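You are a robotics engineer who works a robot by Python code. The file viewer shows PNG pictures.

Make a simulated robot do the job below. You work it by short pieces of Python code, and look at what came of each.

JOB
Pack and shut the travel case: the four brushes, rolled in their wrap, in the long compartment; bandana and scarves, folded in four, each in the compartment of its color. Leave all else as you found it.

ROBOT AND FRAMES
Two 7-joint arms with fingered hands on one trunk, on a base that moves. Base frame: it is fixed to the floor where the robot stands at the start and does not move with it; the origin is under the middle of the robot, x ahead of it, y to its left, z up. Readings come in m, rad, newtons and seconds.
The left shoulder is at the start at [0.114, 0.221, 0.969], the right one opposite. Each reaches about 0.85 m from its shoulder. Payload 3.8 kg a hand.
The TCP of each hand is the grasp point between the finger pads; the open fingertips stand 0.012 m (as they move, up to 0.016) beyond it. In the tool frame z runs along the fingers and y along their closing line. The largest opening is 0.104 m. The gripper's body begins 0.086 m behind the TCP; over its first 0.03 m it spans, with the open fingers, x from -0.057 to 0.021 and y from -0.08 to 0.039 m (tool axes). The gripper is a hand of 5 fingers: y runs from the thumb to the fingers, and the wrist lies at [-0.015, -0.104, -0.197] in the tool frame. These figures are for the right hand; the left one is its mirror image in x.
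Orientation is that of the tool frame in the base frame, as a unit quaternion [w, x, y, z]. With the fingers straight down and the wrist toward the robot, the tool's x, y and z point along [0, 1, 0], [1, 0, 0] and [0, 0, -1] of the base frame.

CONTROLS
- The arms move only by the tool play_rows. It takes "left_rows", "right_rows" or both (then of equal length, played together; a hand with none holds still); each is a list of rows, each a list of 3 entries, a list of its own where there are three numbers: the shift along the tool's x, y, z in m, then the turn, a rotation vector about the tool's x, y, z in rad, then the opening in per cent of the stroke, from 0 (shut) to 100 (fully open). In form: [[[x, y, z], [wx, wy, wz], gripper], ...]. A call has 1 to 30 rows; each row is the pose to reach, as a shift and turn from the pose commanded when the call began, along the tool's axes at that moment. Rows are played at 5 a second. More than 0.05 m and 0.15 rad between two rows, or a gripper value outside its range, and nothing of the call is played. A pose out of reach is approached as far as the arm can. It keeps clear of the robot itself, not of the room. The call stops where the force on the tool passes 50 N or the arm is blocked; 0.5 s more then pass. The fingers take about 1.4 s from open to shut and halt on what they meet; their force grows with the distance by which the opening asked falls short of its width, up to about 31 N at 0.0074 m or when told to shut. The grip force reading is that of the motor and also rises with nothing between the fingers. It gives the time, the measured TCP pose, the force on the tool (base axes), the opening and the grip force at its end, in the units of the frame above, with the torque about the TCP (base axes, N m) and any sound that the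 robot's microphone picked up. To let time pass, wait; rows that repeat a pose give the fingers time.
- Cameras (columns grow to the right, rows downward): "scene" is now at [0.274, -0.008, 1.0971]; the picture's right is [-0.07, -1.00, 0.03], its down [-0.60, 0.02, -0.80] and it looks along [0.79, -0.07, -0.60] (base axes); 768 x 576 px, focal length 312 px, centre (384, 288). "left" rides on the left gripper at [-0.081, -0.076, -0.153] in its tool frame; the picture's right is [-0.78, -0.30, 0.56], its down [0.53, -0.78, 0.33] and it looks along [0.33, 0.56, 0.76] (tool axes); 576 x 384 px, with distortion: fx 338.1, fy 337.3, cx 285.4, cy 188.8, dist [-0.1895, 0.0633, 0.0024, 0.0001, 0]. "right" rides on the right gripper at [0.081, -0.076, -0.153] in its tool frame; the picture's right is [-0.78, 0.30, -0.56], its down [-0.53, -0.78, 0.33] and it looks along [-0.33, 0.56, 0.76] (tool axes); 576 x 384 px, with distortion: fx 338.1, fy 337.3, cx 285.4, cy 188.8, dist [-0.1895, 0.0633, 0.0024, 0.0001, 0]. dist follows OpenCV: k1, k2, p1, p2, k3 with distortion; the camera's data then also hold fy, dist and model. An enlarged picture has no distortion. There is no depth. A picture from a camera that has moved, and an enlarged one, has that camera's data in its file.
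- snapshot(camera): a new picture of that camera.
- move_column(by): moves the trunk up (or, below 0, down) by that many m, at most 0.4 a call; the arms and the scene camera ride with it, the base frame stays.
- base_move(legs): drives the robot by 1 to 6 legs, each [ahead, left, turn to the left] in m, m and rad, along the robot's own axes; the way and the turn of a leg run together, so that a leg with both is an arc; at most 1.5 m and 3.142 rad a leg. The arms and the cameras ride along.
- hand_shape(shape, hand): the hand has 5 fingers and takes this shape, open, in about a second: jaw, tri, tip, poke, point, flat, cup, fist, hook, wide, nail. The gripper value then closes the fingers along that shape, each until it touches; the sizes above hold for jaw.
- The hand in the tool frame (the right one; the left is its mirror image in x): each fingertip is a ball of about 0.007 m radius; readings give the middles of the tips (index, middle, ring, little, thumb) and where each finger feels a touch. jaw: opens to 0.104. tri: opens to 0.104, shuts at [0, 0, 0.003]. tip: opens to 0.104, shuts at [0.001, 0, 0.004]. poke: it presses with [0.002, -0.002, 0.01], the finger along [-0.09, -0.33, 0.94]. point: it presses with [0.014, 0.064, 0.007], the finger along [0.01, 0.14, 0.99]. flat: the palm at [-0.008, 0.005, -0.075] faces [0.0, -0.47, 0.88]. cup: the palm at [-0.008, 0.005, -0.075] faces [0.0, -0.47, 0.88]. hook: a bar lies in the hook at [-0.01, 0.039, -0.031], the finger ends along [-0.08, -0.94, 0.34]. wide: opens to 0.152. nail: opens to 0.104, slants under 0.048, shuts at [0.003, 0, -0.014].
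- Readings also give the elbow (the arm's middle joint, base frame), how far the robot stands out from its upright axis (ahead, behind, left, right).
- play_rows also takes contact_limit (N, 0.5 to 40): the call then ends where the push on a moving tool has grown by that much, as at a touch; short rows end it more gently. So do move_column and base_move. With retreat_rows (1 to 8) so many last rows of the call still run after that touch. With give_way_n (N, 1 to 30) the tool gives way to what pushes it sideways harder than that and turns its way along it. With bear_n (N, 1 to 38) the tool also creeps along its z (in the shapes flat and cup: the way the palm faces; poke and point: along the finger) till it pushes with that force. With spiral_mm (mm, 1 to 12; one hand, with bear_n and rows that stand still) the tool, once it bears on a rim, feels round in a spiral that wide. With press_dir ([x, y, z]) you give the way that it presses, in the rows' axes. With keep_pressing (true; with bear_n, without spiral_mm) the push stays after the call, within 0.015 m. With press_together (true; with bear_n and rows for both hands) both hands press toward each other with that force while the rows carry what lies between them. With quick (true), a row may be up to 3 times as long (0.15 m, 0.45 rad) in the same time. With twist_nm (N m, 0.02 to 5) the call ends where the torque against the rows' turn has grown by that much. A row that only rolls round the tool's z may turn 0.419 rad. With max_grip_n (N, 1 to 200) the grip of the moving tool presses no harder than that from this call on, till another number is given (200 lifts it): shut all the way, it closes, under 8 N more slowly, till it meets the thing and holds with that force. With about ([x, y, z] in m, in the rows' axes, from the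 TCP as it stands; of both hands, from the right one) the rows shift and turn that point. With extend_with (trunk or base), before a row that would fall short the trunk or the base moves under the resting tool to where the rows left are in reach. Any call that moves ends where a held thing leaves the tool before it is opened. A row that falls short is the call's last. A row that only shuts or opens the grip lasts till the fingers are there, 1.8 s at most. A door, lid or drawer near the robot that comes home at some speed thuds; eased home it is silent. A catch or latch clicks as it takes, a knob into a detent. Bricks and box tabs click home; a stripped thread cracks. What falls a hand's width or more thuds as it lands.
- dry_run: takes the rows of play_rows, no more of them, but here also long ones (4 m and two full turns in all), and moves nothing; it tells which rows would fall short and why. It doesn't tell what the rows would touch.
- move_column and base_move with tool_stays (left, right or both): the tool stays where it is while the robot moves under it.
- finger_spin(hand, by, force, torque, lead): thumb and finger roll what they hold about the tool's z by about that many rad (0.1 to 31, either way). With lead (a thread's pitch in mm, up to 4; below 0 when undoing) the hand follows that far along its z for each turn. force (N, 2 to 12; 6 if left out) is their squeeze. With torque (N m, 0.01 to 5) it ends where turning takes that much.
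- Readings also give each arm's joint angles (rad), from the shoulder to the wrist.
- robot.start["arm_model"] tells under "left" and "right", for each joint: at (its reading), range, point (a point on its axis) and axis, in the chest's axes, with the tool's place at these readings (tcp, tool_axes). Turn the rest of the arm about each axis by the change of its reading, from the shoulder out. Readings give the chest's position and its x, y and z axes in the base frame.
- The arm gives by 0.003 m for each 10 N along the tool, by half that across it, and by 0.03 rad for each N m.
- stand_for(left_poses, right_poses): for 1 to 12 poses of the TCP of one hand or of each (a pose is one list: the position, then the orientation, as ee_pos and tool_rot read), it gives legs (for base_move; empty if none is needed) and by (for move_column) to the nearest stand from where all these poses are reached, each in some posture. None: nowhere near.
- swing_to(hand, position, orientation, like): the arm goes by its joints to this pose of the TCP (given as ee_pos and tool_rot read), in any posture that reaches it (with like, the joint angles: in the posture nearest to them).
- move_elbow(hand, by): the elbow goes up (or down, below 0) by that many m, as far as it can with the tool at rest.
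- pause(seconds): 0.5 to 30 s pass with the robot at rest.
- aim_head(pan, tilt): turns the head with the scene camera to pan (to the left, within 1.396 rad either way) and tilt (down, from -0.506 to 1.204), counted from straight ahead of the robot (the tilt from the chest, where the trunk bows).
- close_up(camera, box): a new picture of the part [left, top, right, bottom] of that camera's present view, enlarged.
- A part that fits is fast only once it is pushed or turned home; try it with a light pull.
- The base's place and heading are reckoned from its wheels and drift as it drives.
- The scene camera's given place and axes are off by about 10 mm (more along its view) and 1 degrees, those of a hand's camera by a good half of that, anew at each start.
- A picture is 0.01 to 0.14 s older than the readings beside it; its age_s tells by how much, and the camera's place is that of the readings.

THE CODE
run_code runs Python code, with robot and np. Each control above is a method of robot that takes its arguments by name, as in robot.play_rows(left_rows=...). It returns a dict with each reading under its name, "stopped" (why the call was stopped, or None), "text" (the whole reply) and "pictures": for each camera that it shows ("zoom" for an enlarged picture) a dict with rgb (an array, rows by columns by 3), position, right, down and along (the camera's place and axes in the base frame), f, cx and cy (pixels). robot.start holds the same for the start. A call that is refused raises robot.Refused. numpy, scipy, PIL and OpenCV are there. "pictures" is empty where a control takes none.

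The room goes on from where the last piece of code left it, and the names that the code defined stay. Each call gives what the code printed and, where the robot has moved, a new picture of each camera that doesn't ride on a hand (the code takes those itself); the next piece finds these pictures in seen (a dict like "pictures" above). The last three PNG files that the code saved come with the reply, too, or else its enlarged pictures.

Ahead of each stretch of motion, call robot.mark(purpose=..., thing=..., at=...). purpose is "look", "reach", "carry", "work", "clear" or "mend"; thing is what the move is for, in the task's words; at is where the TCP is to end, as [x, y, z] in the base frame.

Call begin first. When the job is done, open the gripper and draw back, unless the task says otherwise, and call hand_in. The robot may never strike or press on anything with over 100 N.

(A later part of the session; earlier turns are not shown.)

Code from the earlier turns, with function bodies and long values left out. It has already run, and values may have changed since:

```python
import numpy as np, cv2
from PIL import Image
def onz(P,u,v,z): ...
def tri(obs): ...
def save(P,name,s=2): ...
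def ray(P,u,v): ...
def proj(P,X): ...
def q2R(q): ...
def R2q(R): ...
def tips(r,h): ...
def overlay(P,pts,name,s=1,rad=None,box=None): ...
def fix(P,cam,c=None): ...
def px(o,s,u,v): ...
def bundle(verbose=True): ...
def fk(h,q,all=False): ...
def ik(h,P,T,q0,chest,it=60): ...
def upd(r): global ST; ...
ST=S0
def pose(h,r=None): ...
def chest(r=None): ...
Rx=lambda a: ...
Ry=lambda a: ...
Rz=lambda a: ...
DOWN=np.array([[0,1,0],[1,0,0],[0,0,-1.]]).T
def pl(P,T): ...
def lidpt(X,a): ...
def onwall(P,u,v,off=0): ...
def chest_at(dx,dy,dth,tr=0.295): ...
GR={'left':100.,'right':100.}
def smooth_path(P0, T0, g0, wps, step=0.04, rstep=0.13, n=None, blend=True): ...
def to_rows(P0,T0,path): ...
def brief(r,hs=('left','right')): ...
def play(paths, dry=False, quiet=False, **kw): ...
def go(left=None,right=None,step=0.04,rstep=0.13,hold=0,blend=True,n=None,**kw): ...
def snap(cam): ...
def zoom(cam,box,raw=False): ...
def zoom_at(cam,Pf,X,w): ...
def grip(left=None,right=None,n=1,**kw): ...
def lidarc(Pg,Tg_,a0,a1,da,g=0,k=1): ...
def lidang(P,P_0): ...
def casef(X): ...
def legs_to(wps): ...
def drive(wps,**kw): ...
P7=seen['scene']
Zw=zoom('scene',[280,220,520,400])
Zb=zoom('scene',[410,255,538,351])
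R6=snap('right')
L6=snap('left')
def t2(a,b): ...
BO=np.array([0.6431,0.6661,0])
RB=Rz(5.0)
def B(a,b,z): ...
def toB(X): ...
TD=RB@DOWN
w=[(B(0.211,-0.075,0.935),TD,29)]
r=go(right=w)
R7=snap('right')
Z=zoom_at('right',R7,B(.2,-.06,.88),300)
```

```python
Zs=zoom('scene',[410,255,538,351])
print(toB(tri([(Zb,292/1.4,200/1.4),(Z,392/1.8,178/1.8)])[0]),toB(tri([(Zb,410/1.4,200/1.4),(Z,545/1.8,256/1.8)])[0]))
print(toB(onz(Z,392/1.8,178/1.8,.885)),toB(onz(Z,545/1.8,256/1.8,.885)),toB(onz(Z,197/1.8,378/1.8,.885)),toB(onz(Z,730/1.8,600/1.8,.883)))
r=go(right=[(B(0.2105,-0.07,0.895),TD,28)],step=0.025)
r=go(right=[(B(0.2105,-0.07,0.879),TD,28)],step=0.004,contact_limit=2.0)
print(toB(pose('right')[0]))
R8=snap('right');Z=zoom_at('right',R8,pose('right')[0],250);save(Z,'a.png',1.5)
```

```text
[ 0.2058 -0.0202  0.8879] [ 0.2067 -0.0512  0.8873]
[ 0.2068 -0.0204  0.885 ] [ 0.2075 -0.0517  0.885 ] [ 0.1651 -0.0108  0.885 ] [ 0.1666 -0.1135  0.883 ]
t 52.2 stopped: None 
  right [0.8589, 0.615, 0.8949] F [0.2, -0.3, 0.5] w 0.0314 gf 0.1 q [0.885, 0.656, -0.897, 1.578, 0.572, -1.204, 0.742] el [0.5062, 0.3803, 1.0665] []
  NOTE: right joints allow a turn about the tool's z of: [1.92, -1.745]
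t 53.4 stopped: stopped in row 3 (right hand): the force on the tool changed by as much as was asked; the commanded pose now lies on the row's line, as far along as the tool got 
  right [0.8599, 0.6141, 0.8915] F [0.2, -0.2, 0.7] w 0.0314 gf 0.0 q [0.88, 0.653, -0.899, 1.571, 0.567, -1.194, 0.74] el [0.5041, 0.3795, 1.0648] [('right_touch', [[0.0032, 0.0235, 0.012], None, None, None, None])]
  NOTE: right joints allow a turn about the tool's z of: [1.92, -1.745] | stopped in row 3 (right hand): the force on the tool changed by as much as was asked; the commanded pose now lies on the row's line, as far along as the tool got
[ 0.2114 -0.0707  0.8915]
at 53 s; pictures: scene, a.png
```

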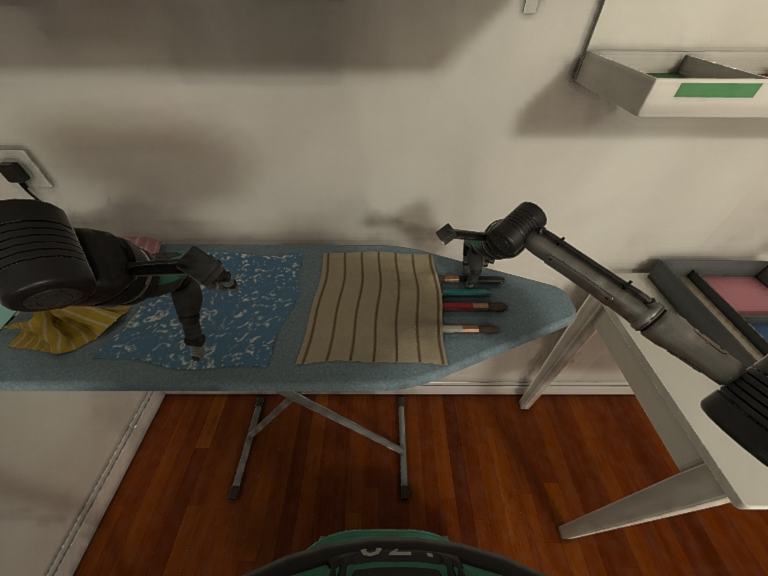

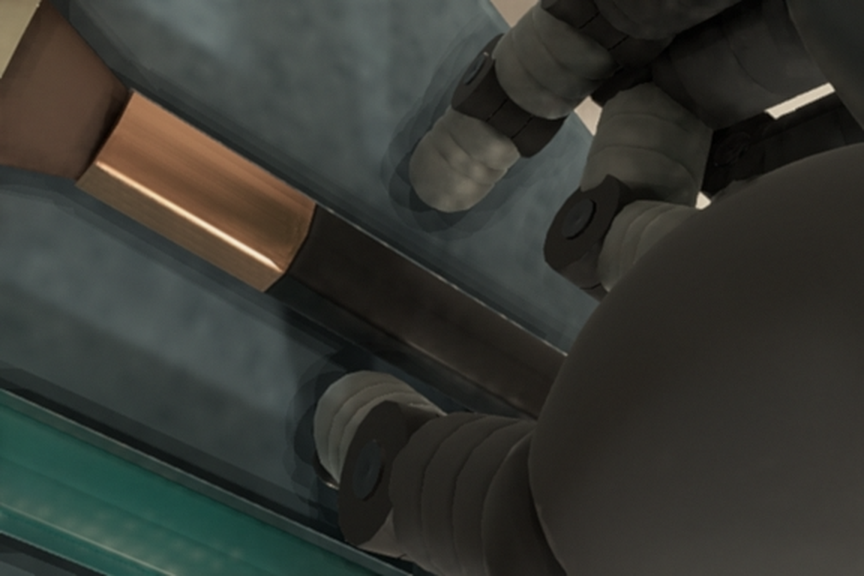

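```python
ZB=0.880
def rel(h,P,T=None):
    P0,T0=pose(h);T=T0 if T is None else T
    return to_rows(P0,T0,[(np.array(P),T,0)])[0][:2]
def shut_at(h,P,T=None,g1=None,n=2,**kw):
    a=rel(h,P,T);rows=[a+[GR[h] if g1 is None else g1]]+[a+[0.]]*n
    r=upd(robot.play_rows(**{h+'_rows':rows},**kw));GR[h]=0.;brief(r,[h]);return r
r=shut_at('right',B(0.208,-0.0707,0.892),TD,22,max_grip_n=10)
print(r['right_fingertips'])
R8=snap('right');Z=zoom_at('right',R8,pose('right')[0],250);save(Z,'a.png',1.5)
```

```text
t 54.7 stopped: None 
  right [0.8564, 0.6135, 0.8921] F [-0.2, 1.7, 1.5] w 0.0175 gf 9.4 q [0.876, 0.658, -0.901, 1.588, 0.559, -1.204, 0.749] el [0.5021, 0.3752, 1.064] [('right_touch', [[0.0007, 0.0072, 0.004], None, None, None, [0.0013, -0.0086, 0.0038]])]
  NOTE: right joints allow a turn about the tool's z of: [1.92, -1.745]
[[0.0011, 0.0123, 0.0024], [-0.0075, -0.0035, -0.0558], [-0.025, -0.0077, -0.0633], [-0.0355, -0.0072, -0.0694], [0.0006, -0.0133, 0.0016]]
at 55 s; pictures: scene, a.png
```

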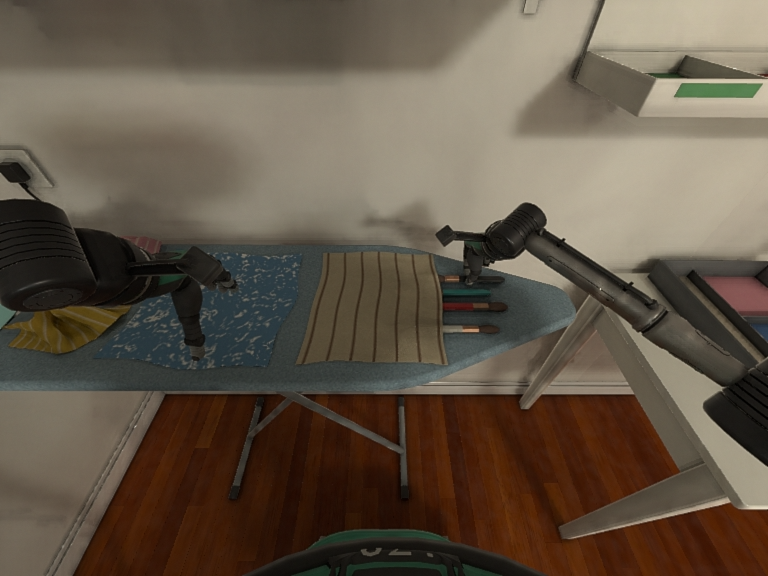

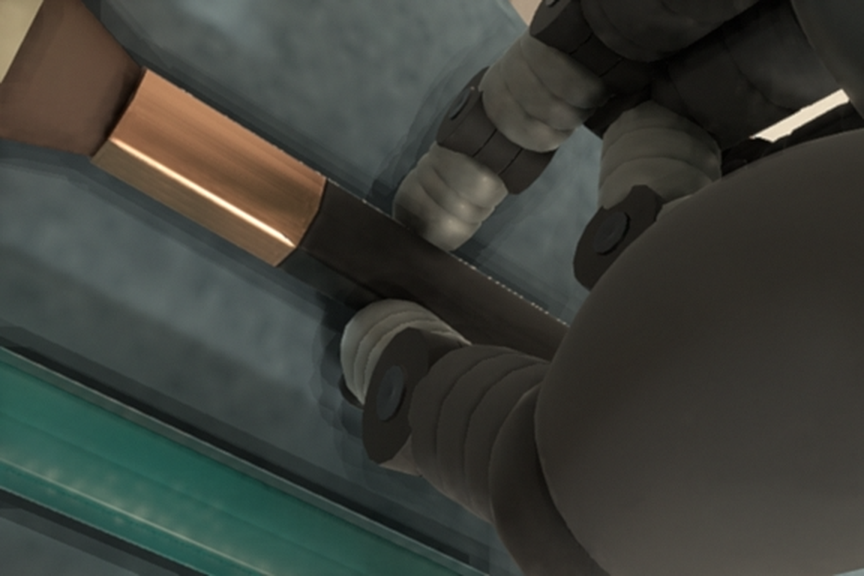

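```python
robot.mark(purpose='carry',thing='black brush',at=list(B(0.245,0.125,0.90)))
r=go(right=[(B(0.208,-0.105,0.895),TD,0),(B(0.21,-0.105,0.925),TD,0),(B(0.225,-0.04,0.945),TD,0)],step=0.02)
print(r['right_fingertips'])
Z=zoom('scene',[380,215,560,350]);save(Z,'a.png',1.3)
R8=snap('right');save(R8,'r.png',1.5)
```

```text
t 56.8 stopped: None 
  right [0.8705, 0.6461, 0.945] F [-0.1, -0.9, 0.0] w 0.0142 gf 9.6 q [0.99, 0.562, -0.881, 1.546, 0.583, -1.326, 0.726] el [0.5283, 0.4044, 1.08] [('right_touch', [[0.0012, 0.0076, 0.0038], None, None, None, [0.0, -0.0068, 0.0045]])]
  NOTE: right joints allow a turn about the tool's z of: [1.745, -1.745]
[[0.0011, 0.0123, 0.0024], [-0.0077, -0.0023, -0.0596], [-0.0254, -0.0042, -0.0656], [-0.0373, -0.0057, -0.0711], [0.0003, -0.0118, 0.0019]]
at 57 s; pictures: scene, a.png, r.png
```

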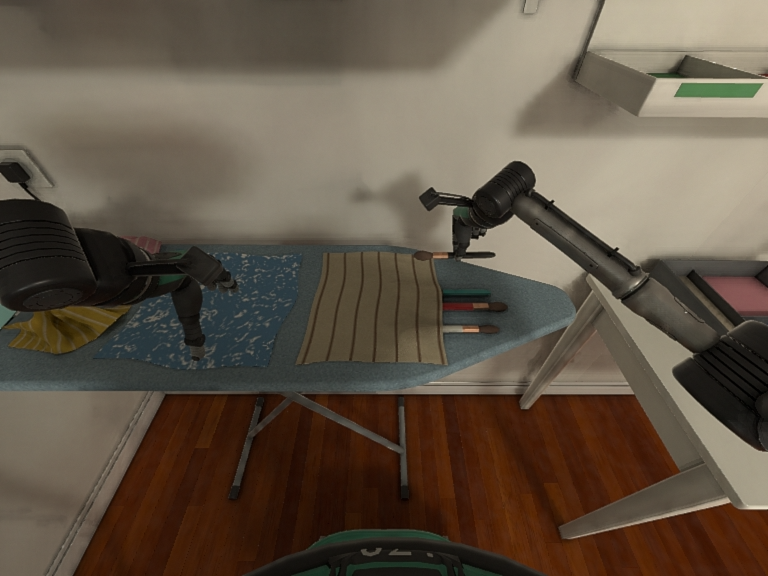

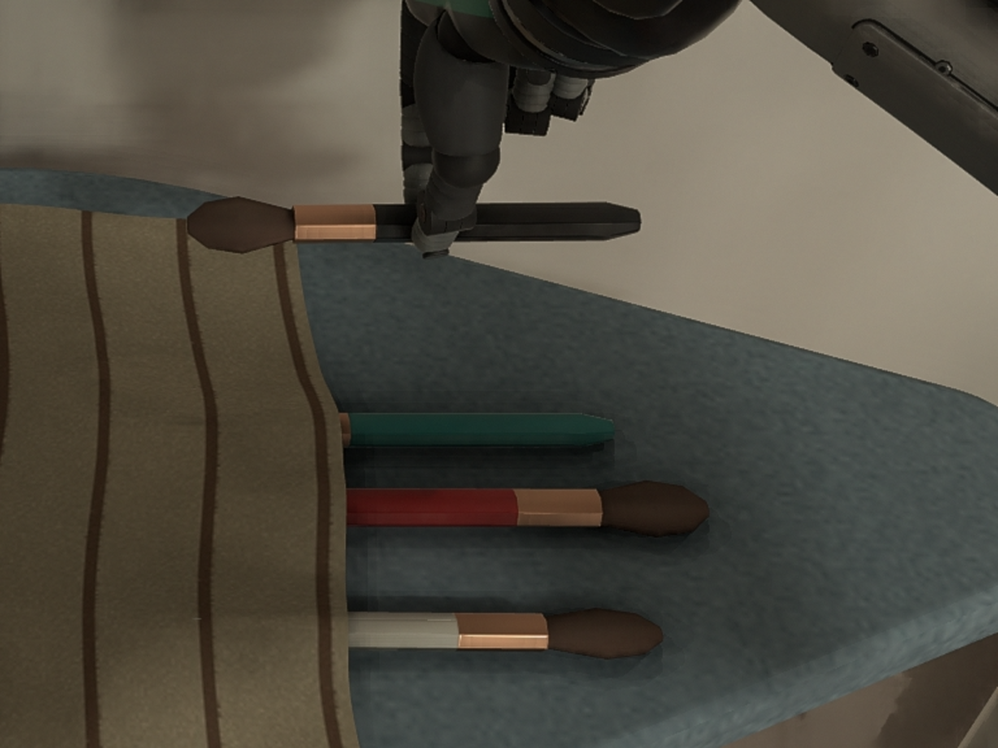

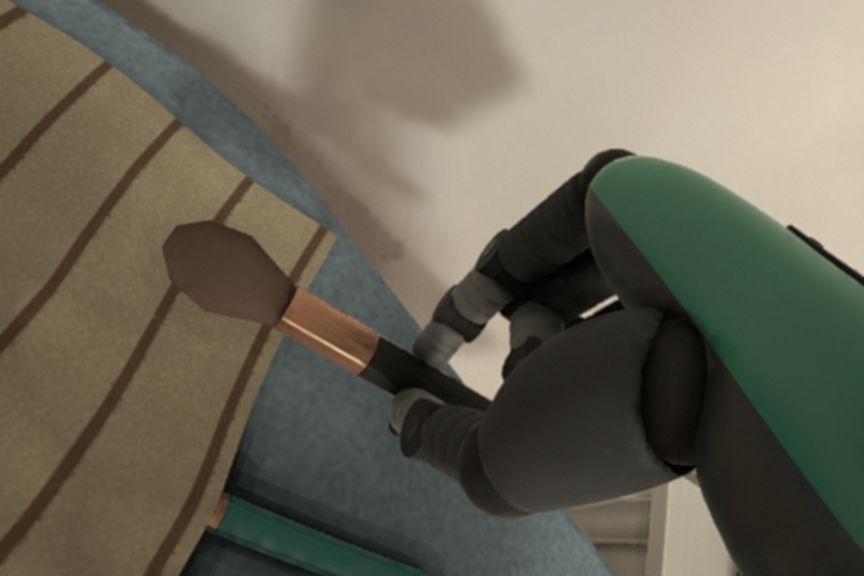

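```python
e1=toB(onz(Z,187/1.3,225/1.3,.9395));e2=toB(onz(Z,641/1.3,220/1.3,.9395));print(e1,e2,toB(pose('right')[0]))
off=(e1[1]+e2[1])/2-toB(pose('right')[0])[1];print('len',e1[1]-e2[1],'off',off)
b=0.127-off
r=go(right=[(B(0.243,b-0.03,0.935),TD,0),(B(0.243,b,0.925),TD,0),(B(0.243,b,0.903),TD,0)],step=0.03)
r=go(right=[(B(0.243,b,0.892),TD,0)],step=0.004,contact_limit=1.5)
print(toB(pose('right')[0]))
R8=snap('right');save(R8,'r.png',1.5)
```

```text
[0.2201 0.0504 0.9395] [ 0.2252 -0.1217  0.9395] [ 0.2248 -0.0397  0.945 ]
len 0.17206179879526107 off 0.004075488373138536
t 58.9 stopped: None 
  right [0.8735, 0.8103, 0.9038] F [-0.3, -0.1, -0.1] w 0.0142 gf 10.1 q [1.077, 0.108, -1.031, 1.145, 0.38, -1.271, 0.88] el [0.5538, 0.5381, 1.0768] [('right_touch', [[0.0002, 0.007, 0.0042], None, None, None, [0.0005, -0.0074, 0.0051]])]
  NOTE: right joints allow a turn about the tool's z of: [0.873, -1.396]
t 60.5 stopped: stopped in row 4 (right hand): the force on the tool changed by as much as was asked; the commanded pose now lies on the row's line, as far along as the tool got 
  right [0.8739, 0.8096, 0.8937] F [0.4, -0.1, 0.3] w 0.0142 gf 10.5 q [1.07, 0.103, -1.035, 1.121, 0.374, -1.244, 0.876] el [0.5546, 0.5385, 1.0726] [('right_touch', [[0.001, 0.0069, 0.0037], None, None, None, [0.0006, -0.0071, 0.0061]])]
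  NOTE: right joints allow a turn about the tool's z of: [0.873, -1.396] | stopped in row 4 (right hand): the force on the tool changed by as much as was asked; the commanded pose now lies on the row's line, as far along as the tool got
[0.2424 0.1228 0.8937]
at 60 s; pictures: scene, r.png
```

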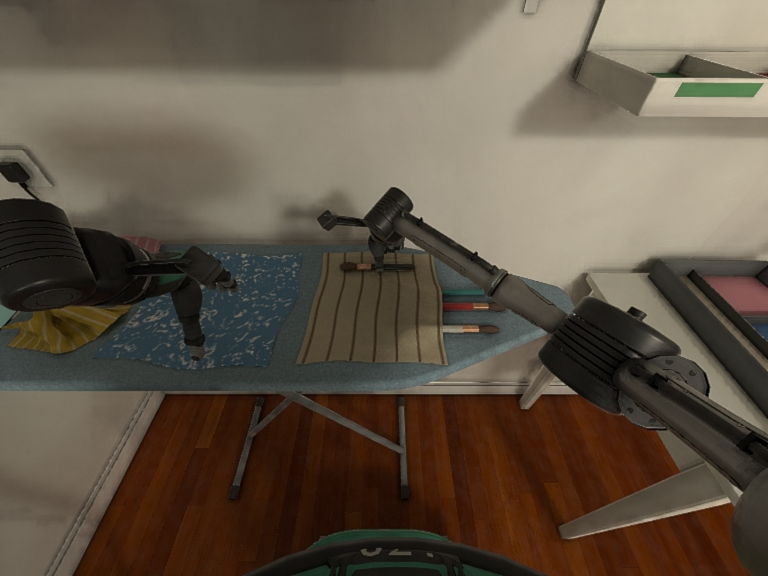

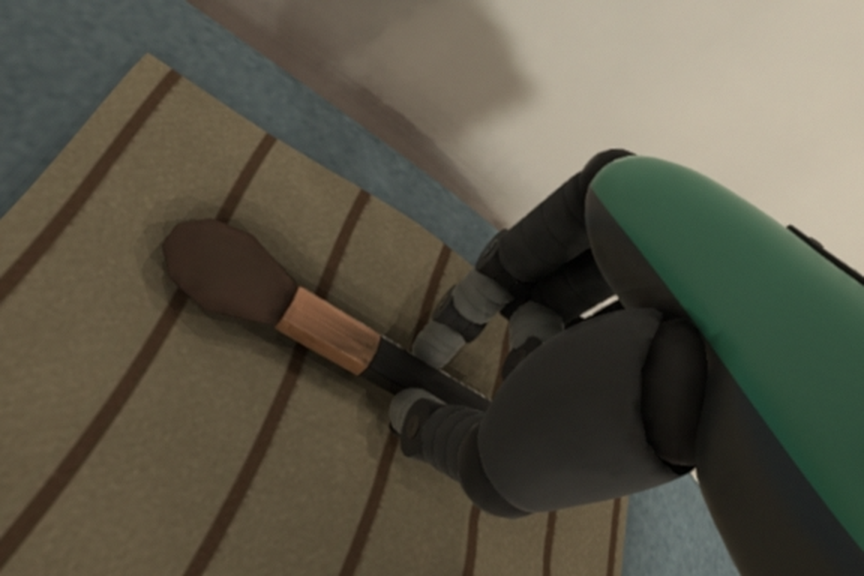

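```python
robot.mark(purpose='clear',thing='black brush',at=list(B(0.24,0.12,0.93)))
r=grip(right=23)
robot.mark(purpose='reach',thing='green brush',at=list(B(0.1655,-0.034,0.8915)))
r=go(right=[(B(0.242,0.122,0.93),TD,25),(B(0.18,0.0,0.935),TD,27),(B(0.1655,-0.034,0.925),TD,27),(B(0.1655,-0.034,0.8955),TD,27)],step=0.03)
r=go(right=[(B(0.1655,-0.034,0.8915),TD,27)],step=0.004)
R8=snap('right');Z=zoom_at('right',R8,pose('right')[0],250);save(Z,'a.png',1.5)
```

```text
t 62.0 stopped: None 
  right [0.8739, 0.8096, 0.8936] F [1.0, -0.4, 0.0] w 0.0209 gf 0.0 q [1.07, 0.103, -1.035, 1.121, 0.374, -1.244, 0.876] el [0.5546, 0.5385, 1.0726] []
  NOTE: right joints allow a turn about the tool's z of: [0.873, -1.396]
t 64.6 stopped: None 
  right [0.8109, 0.6472, 0.8933] F [-0.7, 0.9, -0.4] w 0.0255 gf 0.1 q [0.803, 0.653, -0.894, 1.763, 0.476, -1.307, 0.852] el [0.4918, 0.3779, 1.0497] []
  NOTE: right joints allow a turn about the tool's z of: [1.222, -2.269]
t 65.1 stopped: None 
  right [0.8133, 0.647, 0.8923] F [0.4, -0.1, 0.5] w 0.0255 gf 0.0 q [0.801, 0.653, -0.895, 1.759, 0.475, -1.306, 0.852] el [0.4918, 0.3779, 1.0497] []
  NOTE: right joints allow a turn about the tool's z of: [1.222, -2.269]
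at 65 s; pictures: scene, a.png
```

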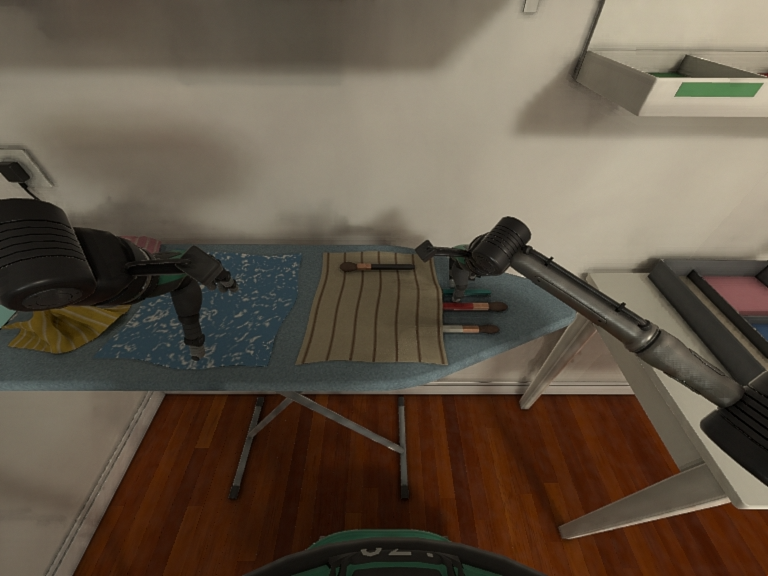

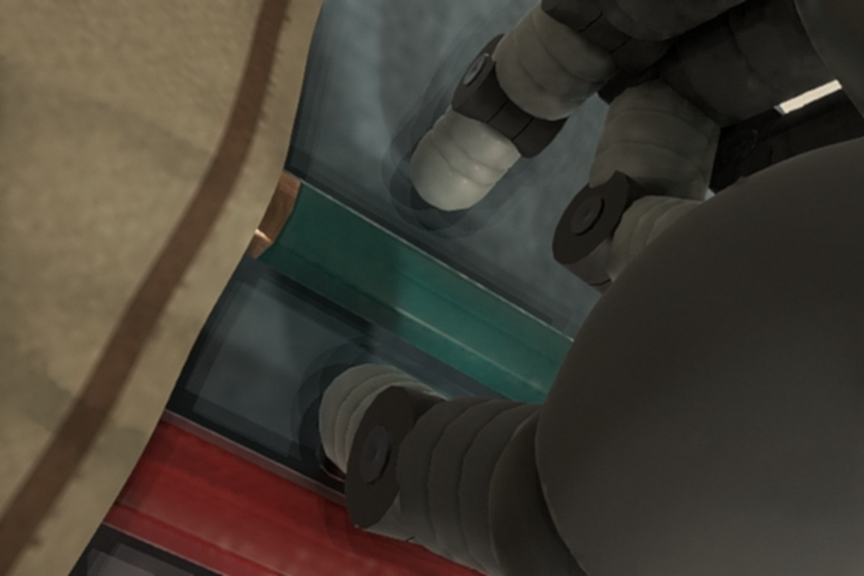

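```python
r=shut_at('right',B(0.167,-0.034,0.8905),TD,18,max_grip_n=10)
if r['right_gripper_width']>0.008:
    robot.mark(purpose='carry',thing='green brush',at=list(B(0.22,0.125,0.901)))
    r=go(right=[(B(0.167,-0.05,0.8925),TD,0),(B(0.167,-0.122,0.894),TD,0),(B(0.17,-0.122,0.925),TD,0),(B(0.195,-0.04,0.945),RB@Ry(-8)@DOWN,0)],step=0.022)
Z=zoom('scene',[380,215,560,350]);save(Z,'a.png',1.3)
```

```text
t 67.0 stopped: None 
  right [0.8104, 0.6477, 0.8917] F [1.1, 0.7, 1.0] w 0.0089 gf 9.8 q [0.805, 0.646, -0.899, 1.758, 0.469, -1.321, 0.857] el [0.4951, 0.3789, 1.0475] [('right_touch', [[0.0009, 0.0088, 0.0062], None, None, None, [0.0001, -0.0061, 0.0049]])]
  NOTE: right joints allow a turn about the tool's z of: [1.222, -2.269]
t 69.8 stopped: None 
  right [0.8414, 0.6412, 0.9451] F [-0.3, 0.0, -0.7] w 0.0087 gf 9.8 q [0.843, 0.677, -0.857, 1.805, 0.428, -1.276, 0.853] el [0.497, 0.3724, 1.0596] [('right_touch', [[0.001, 0.0065, 0.0049], None, None, None, [0.0008, -0.0059, 0.0052]])]
  NOTE: right joints allow a turn about the tool's z of: [1.222, -2.618]
at 70 s; pictures: scene, a.png
```

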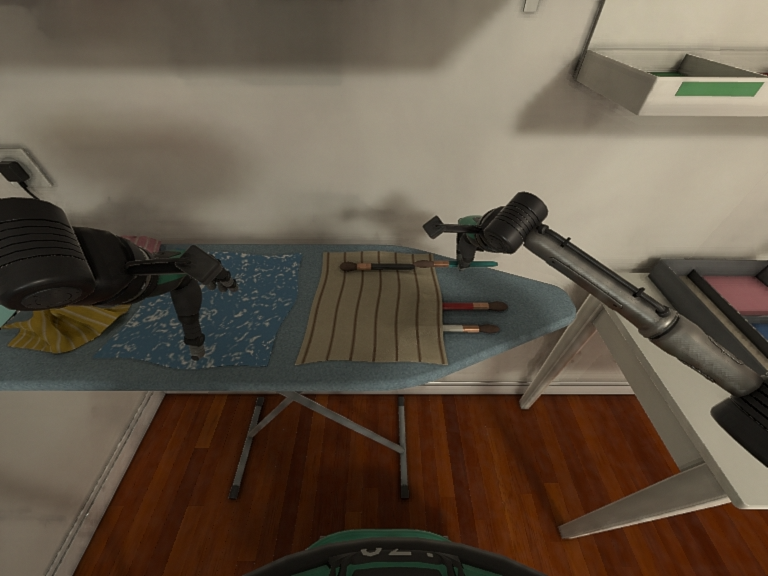

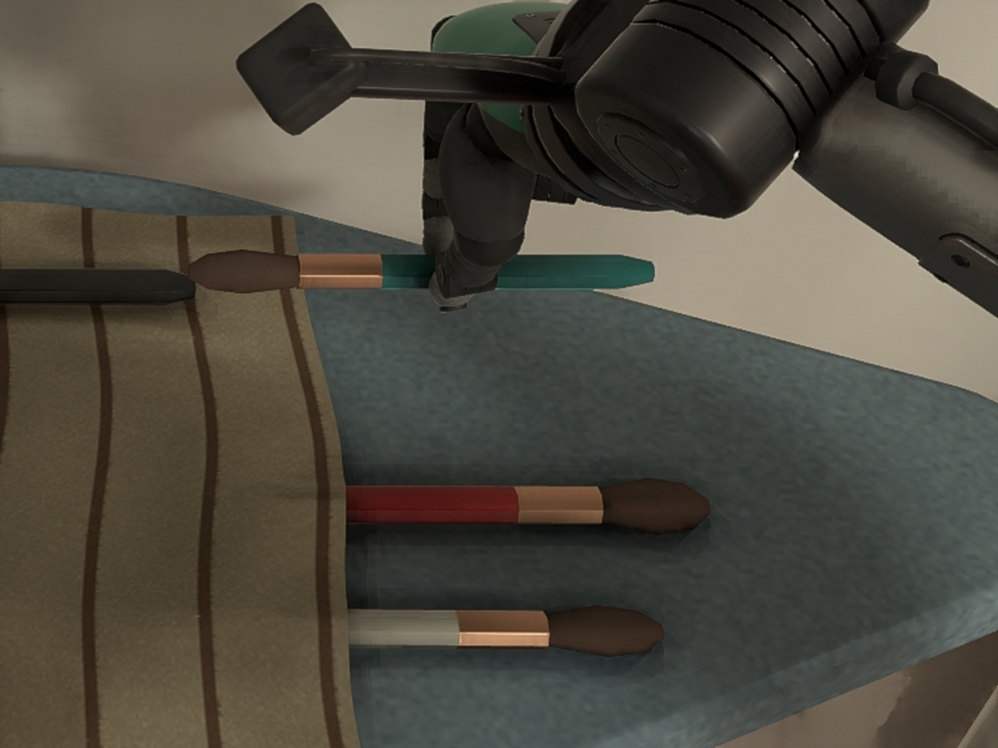

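```python
e1=toB(onz(Z,189/1.3,271/1.3,.9395));e2=toB(onz(Z,655/1.3,271/1.3,.9395))
off=(e1[1]+e2[1])/2-toB(pose('right')[0])[1];print('len',e1[1]-e2[1],'off',off)
S=fix(seen['scene'],'scene');print('black',toB(onz(S,340,267,.8885)),toB(onz(Z,194/1.3,288/1.3,.8885)))
TP=RB@Ry(-20)@DOWN
def lay(a,b):
    r=go(right=[(B(a,b-0.03,0.935),TP,0),(B(a,b,0.925),TP,0),(B(a,b,0.9025),TP,0)],step=0.028,hold=1)
    robot.mark(purpose='clear',thing='brush on the wrap',at=list(B(a,b,0.93)))
    return grip(right=22)
lay(0.2205,0.127-off)
robot.mark(purpose='reach',thing='red brush',at=list(B(0.127,-0.052,0.8915)))
r=go(right=[(B(0.217,0.12,0.935),TP,25),(B(0.145,-0.015,0.94),TD,27),(B(0.127,-0.052,0.925),TD,27),(B(0.127,-0.052,0.8935),TD,27)],step=0.028,hold=1)
Z=zoom('scene',[310,225,520,380]);save(Z,'b.png',1.3)
R8=snap('right');Z2=zoom_at('right',R8,pose('right')[0],250);save(Z2,'a.png',1.2)
```

```text
len 0.17035188520016026 off 0.008334517919674878
black [0.2376 0.2108 0.8885] [0.2399 0.0427 0.8885]
t 71.7 stopped: None 
  right [0.8528, 0.8033, 0.9017] F [-0.4, 0.1, -0.5] w 0.0087 gf 9.7 q [0.867, 0.251, -1.077, 1.497, -0.058, -1.192, 1.117] el [0.5225, 0.4931, 1.0279] [('right_touch', [[0.0016, 0.0073, 0.0052], None, None, None, [0.0011, -0.0058, 0.0046]])]
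  NOTE: right joints allow a turn about the tool's z of: [1.571, -2.269]
t 73.5 stopped: None 
  right [0.8528, 0.8033, 0.902] F [0.5, 0.4, -0.4] w 0.022 gf 0.1 q [0.867, 0.253, -1.077, 1.499, -0.058, -1.192, 1.117] el [0.5225, 0.4931, 1.0279] []
  NOTE: right joints allow a turn about the tool's z of: [1.571, -2.269]
t 76.1 stopped: None 
  right [0.7738, 0.6254, 0.8932] F [0.7, -0.6, -0.2] w 0.028 gf 0.0 q [0.686, 0.756, -0.829, 1.932, 0.468, -1.339, 0.883] el [0.4659, 0.3492, 1.0463] []
  NOTE: right joints allow a turn about the tool's z of: [1.047, -3.491]
at 76 s; pictures: scene, b.png, a.png
```

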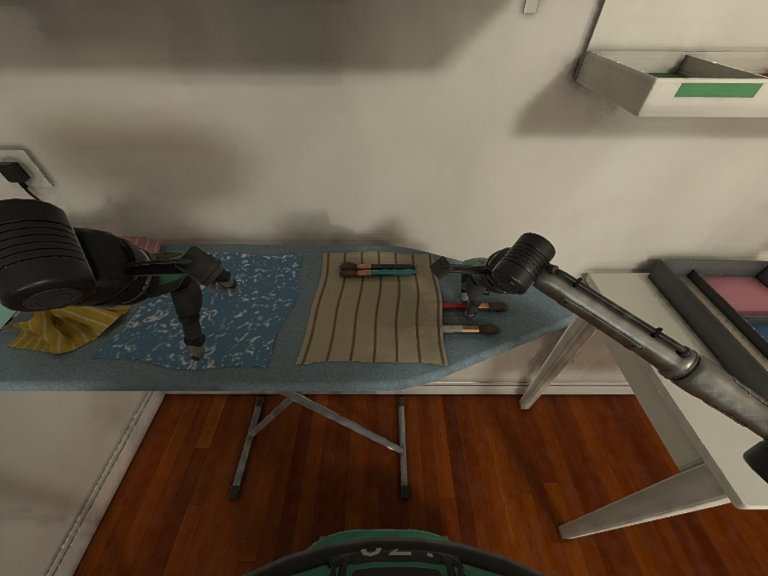

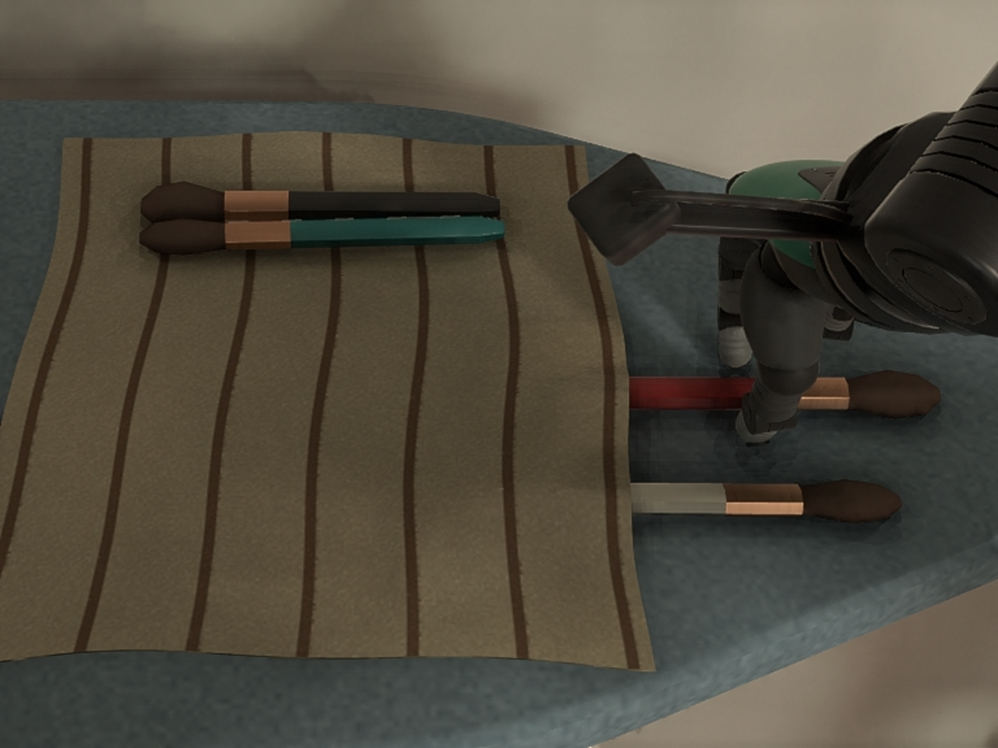

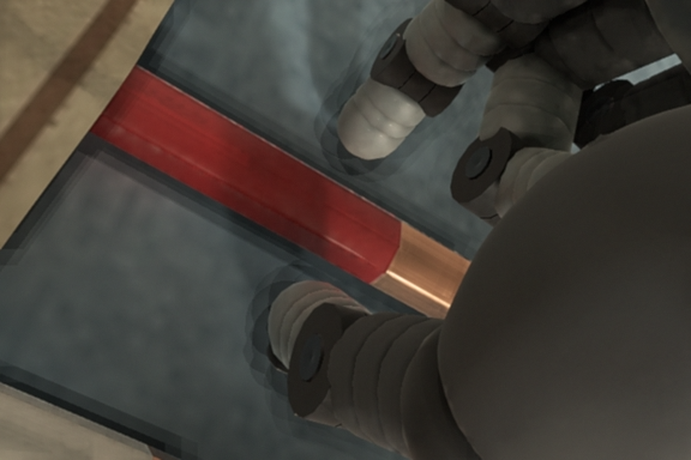

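```python
print('green',toB(onz(Z,140/1.3,237/1.3,.8885)),toB(onz(Z,503/1.3,229/1.3,.8885)),'red tip',toB(onz(Z,941/1.3,396/1.3,.8865)),'white',toB(onz(Z,633/1.3,498/1.3,.8865)),toB(onz(Z,901/1.3,503/1.3,.8865)))
r=shut_at('right',B(0.1275,-0.052,0.8905),TD,20,max_grip_n=10)
assert r['right_gripper_width']>0.007
robot.mark(purpose='carry',thing='red brush',at=list(B(0.203,0.125,0.9025)))
r=go(right=[(B(0.1275,-0.065,0.8925),TD,0),(B(0.1275,-0.107,0.894),TD,0),(B(0.13,-0.107,0.925),TD,0),(B(0.16,-0.03,0.945),RB@Ry(-8)@DOWN,0)],step=0.022)
assert not r['stopped']
lay(0.2035,0.127)
robot.mark(purpose='reach',thing='white brush',at=list(B(0.072,-0.026,0.8915)))
r=go(right=[(B(0.20,0.125,0.935),TP,25),(B(0.095,0.005,0.94),TD,27),(B(0.072,-0.026,0.925),TD,27),(B(0.072,-0.026,0.8935),TD,27)],step=0.028,hold=1)
Z=zoom('scene',[310,225,520,380]);save(Z,'b.png',1.3)
R8=snap('right');Z2=zoom_at('right',R8,pose('right')[0],250);save(Z2,'a.png',1.2)
```

```text
green [0.2175 0.2101 0.8885] [0.2249 0.0419 0.8885] red tip [ 0.1261 -0.1359  0.8865] white [0.0717 0.0004 0.8865] [ 0.0703 -0.105   0.8865]
t 78.2 stopped: None 
  right [0.7744, 0.626, 0.8917] F [0.3, 0.8, 0.9] w 0.0101 gf 9.6 q [0.686, 0.752, -0.834, 1.929, 0.461, -1.337, 0.881] el [0.4637, 0.3505, 1.0464] [('right_touch', [[0.0008, 0.0059, 0.0051], None, None, None, [-0.001, -0.0089, 0.0053]])]
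  NOTE: right joints allow a turn about the tool's z of: [1.047, -3.491]
t 80.6 stopped: None 
  right [0.8042, 0.6506, 0.9448] F [-0.2, 0.1, -0.2] w 0.0101 gf 9.9 q [0.77, 0.693, -0.838, 1.939, 0.372, -1.356, 0.904] el [0.4838, 0.3656, 1.0497] [('right_touch', [[0.0007, 0.0044, 0.005], None, None, None, [-0.0001, -0.0089, 0.0046]])]
  NOTE: right joints allow a turn about the tool's z of: [1.047, -3.665]
t 82.7 stopped: None 
  right [0.8344, 0.8112, 0.9024] F [0.2, -0.4, -0.4] w 0.0091 gf 10.4 q [0.824, 0.243, -1.07, 1.555, -0.106, -1.236, 1.121] el [0.5102, 0.4953, 1.021] [('right_touch', [[0.0003, 0.0043, 0.005], None, None, None, [0.0003, -0.0094, 0.0055]])]
  NOTE: right joints allow a turn about the tool's z of: [1.396, -2.443]
t 84.3 stopped: None 
  right [0.8345, 0.8112, 0.9021] F [-0.7, -0.3, -1.1] w 0.0217 gf 0.1 q [0.824, 0.243, -1.07, 1.555, -0.106, -1.236, 1.121] el [0.5083, 0.4953, 1.0171] []
  NOTE: right joints allow a turn about the tool's z of: [1.396, -2.443]
t 86.9 stopped: None 
  right [0.7169, 0.6456, 0.8911] F [-0.6, 0.1, 0.4] w 0.0273 gf 0.1 q [0.564, 0.763, -0.815, 2.122, 0.367, -1.429, 0.965] el [0.4397, 0.3469, 1.0306] []
  NOTE: right joints allow a turn about the tool's z of: [0.873, -3.84]
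at 87 s; pictures: scene, b.png, a.png
```

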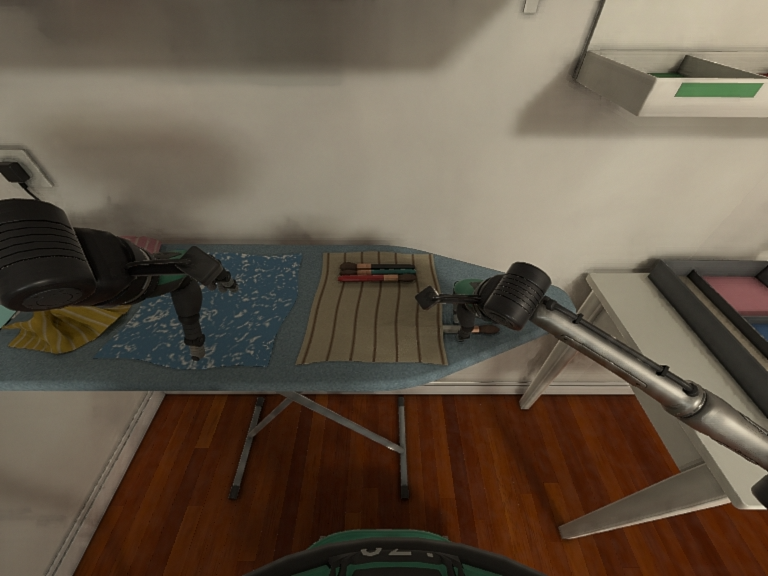

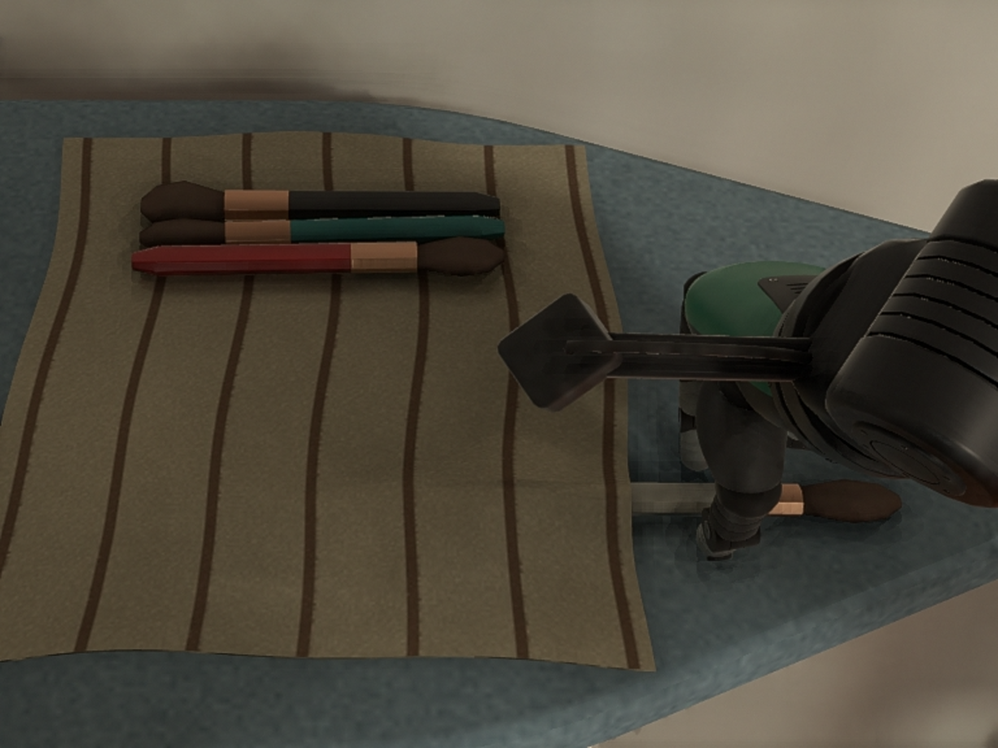

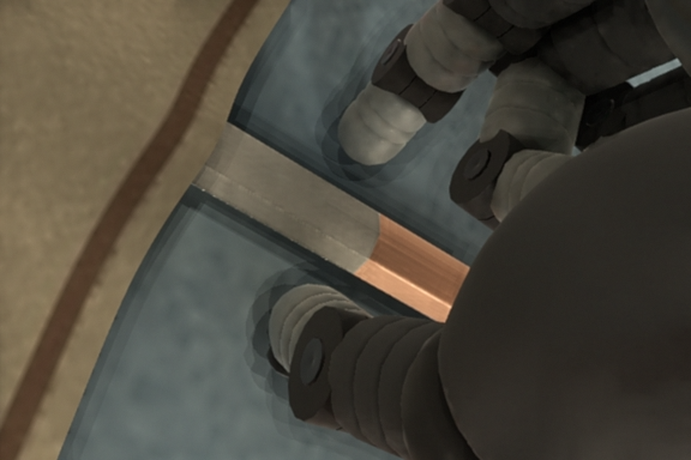

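```python
print('red',toB(onz(Z,133/1.3,260/1.3,.8885)),toB(onz(Z,503/1.3,256/1.3,.8885)))
r=shut_at('right',B(0.0715,-0.026,0.8905),TD,20,max_grip_n=10)
assert r['right_gripper_width']>0.007
robot.mark(purpose='carry',thing='white brush',at=list(B(0.186,0.121,0.9025)))
r=go(right=[(B(0.072,-0.04,0.8925),TD,0),(B(0.075,-0.108,0.894),TD,0),(B(0.08,-0.108,0.925),TD,0),(B(0.125,-0.02,0.945),RB@Ry(-8)@DOWN,0)],step=0.022)
assert not r['stopped']
lay(0.1865,0.121)
r=go(right=[(B(0.183,0.118,0.935),TP,25),(B(0.22,0.03,0.955),TD,40)],step=0.03)
Z=zoom('scene',[280,220,520,400]);save(Z,'b.png',1.4)
R8=snap('right');save(R8,'a.png',1.8)
```

```text
red [0.2019 0.2117 0.8885] [0.2065 0.0431 0.8885]
t 89.0 stopped: None 
  right [0.7169, 0.6471, 0.8914] F [1.0, -0.5, 1.4] w 0.0083 gf 9.4 q [0.562, 0.761, -0.819, 2.124, 0.363, -1.433, 0.969] el [0.4394, 0.3486, 1.0299] [('right_touch', [[0.0004, 0.0053, 0.0053], None, None, None, [0.0001, -0.0078, 0.0045]])]
  NOTE: right joints allow a turn about the tool's z of: [0.873, -3.84]
t 91.7 stopped: None 
  right [0.77, 0.6557, 0.9459] F [0.3, 0.2, -0.5] w 0.0076 gf 10.0 q [0.693, 0.702, -0.808, 2.065, 0.33, -1.429, 0.93] el [0.4702, 0.3627, 1.0424] [('right_touch', [[0.0021, 0.0062, 0.005], None, None, None, [0.001, -0.0081, 0.005]])]
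  NOTE: right joints allow a turn about the tool's z of: [0.873, -3.84]
t 93.7 stopped: None 
  right [0.8192, 0.8042, 0.9017] F [-1.3, -0.1, -0.2] w 0.0076 gf 10.0 q [0.784, 0.274, -1.065, 1.637, -0.127, -1.271, 1.124] el [0.502, 0.486, 1.009] [('right_touch', [[0.0024, 0.0058, 0.0047], None, None, None, [0.0009, -0.008, 0.0051]])]
  NOTE: right joints allow a turn about the tool's z of: [1.396, -2.793]
t 95.5 stopped: None 
  right [0.819, 0.8041, 0.9021] F [0.4, -0.1, 0.0] w 0.0216 gf 0.1 q [0.784, 0.276, -1.063, 1.639, -0.127, -1.271, 1.124] el [0.5056, 0.4857, 1.0132] []
  NOTE: right joints allow a turn about the tool's z of: [1.396, -2.793]
t 97.2 stopped: None 
  right [0.8586, 0.714, 0.953] F [0.0, 0.0, -0.3] w 0.0403 gf 0.2 q [0.963, 0.354, -0.826, 1.511, 0.424, -1.44, 0.747] el [0.5395, 0.4594, 1.0593] []
  NOTE: right joints allow a turn about the tool's z of: [1.571, -1.745]
at 97 s; pictures: scene, b.png, a.png
```

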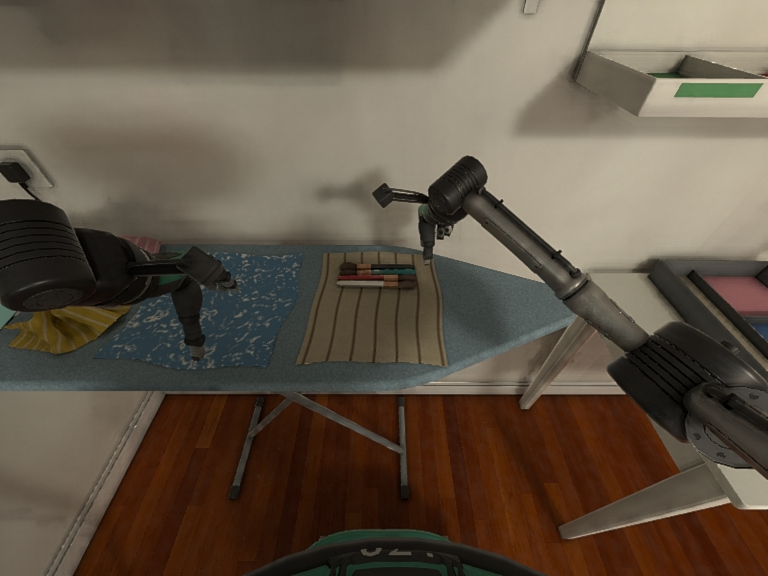

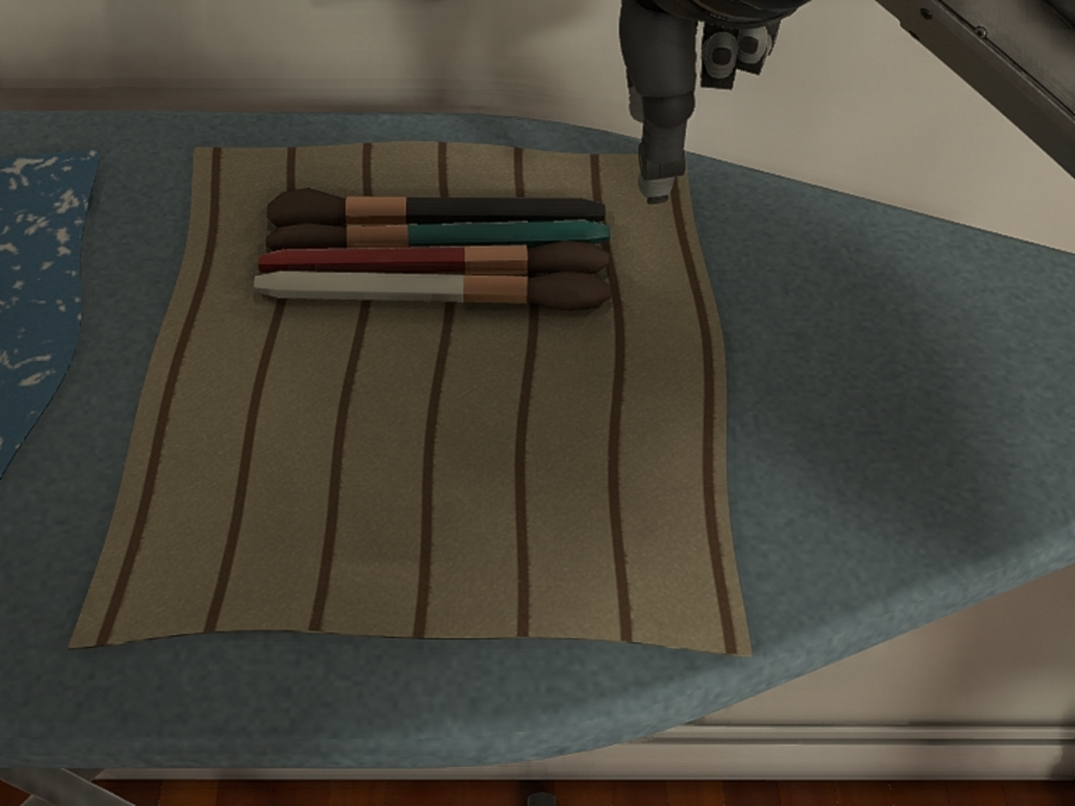

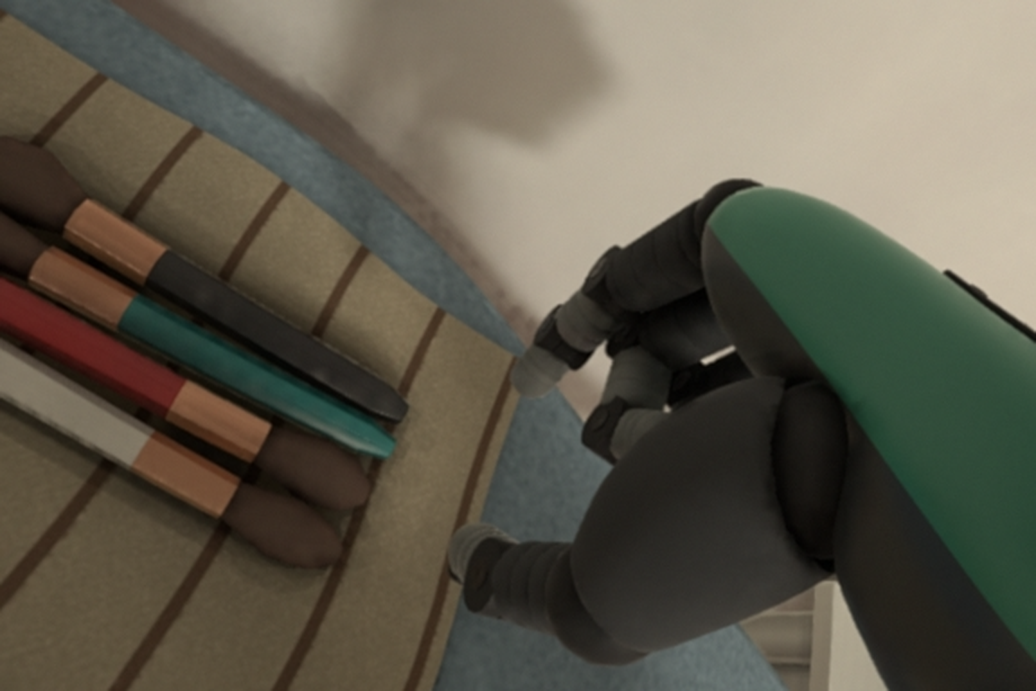

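```python
def ortho(Ps,a0,a1,b0,b1,z,name=None,res=None,frame=None,pts=(),grid=0.05):
    frame=frame or B
    res=res or max(a1-a0,b1-b0)/1000
    aa=np.arange(a1,a0,-res);bb=np.arange(b1,b0,-res)
    O=frame(0,0,z);ea=frame(1,0,z)-O;eb=frame(0,1,z)-O
    X=O+aa[:,None,None]*ea+bb[None,:,None]*eb
    out=np.zeros(X.shape,np.uint8)
    for P in (Ps if isinstance(Ps,list) else [Ps]):
        uv=proj(P,X.reshape(-1,3)).reshape(len(aa),len(bb),2).astype(np.float32);im=np.array(P['rgb']).astype(np.uint8)
        ok=(uv[...,0]>=0)&(uv[...,0]<=im.shape[1]-1)&(uv[...,1]>=0)&(uv[...,1]<=im.shape[0]-1)&((X-P['position'])@P['along']>0.02)
        w=cv2.remap(im,uv[...,0],uv[...,1],cv2.INTER_CUBIC);out[ok]=w[ok]
    out=np.clip(255*(out/255.)**0.75,0,255).astype(np.uint8);raw=out.copy();ov=out.copy()
    for a in np.arange(np.ceil(a0/grid)*grid,a1,grid):
        y=int(round((a1-a)/res));cv2.line(ov,(0,y),(out.shape[1],y),(255,255,255),1)
    for b in np.arange(np.ceil(b0/grid)*grid,b1,grid):
        x=int(round((b1-b)/res));cv2.line(ov,(x,0),(x,out.shape[0]),(255,255,255),1)
    out=cv2.addWeighted(out,.7,ov,.3,0)
    for a in np.arange(np.ceil(a0/grid)*grid,a1,grid): cv2.putText(out,'%.2f'%a,(2,int((a1-a)/res)-2),0,0.45,(255,255,0),1)
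    for b in np.arange(np.ceil(b0/grid)*grid,b1,grid): cv2.putText(out,'%.2f'%b,(int((b1-b)/res)+2,12),0,0.45,(255,255,0),1)
    for i,p in enumerate(pts):
        c=(int(round((b1-p[1])/res)),int(round((a1-p[0])/res)));cv2.circle(out,c,4,(255,0,0),1);cv2.putText(out,str(i),(c[0]+5,c[1]-5),0,0.45,(255,0,0),1)
    if name: Image.fromarray(out).save(name)
    return raw
def zoom_pts(cam,pts,m=6):
    S=snap(cam);uv=proj(S,np.array(pts));W,H=(768,576) if cam=='scene' else (576,384)
    lo=np.maximum(uv.min(0)-m,0);hi=np.minimum(uv.max(0)+m,[W,H]);return zoom(cam,[lo[0],lo[1],hi[0],hi[1]])
def top(a0,a1,b0,b1,name='top.png',z=0.882,frame=None,**kw):
    f=frame or B
    Z=zoom_pts('scene',[f(a,b,z) for a in(a0,a1) for b in(b0,b1)])
    ortho(Z,a0,a1,b0,b1,z,name,frame=frame,**kw);return Z
robot.mark(purpose='reach',thing="far corners of the wrap",at=list(B(0.275,0.237,0.894)))
r=upd(robot.hand_shape(shape='tip',hand='left'))
Z=top(-0.06,0.36,-0.08,0.34)
```

```text
at 98 s; pictures: scene, top.png
```

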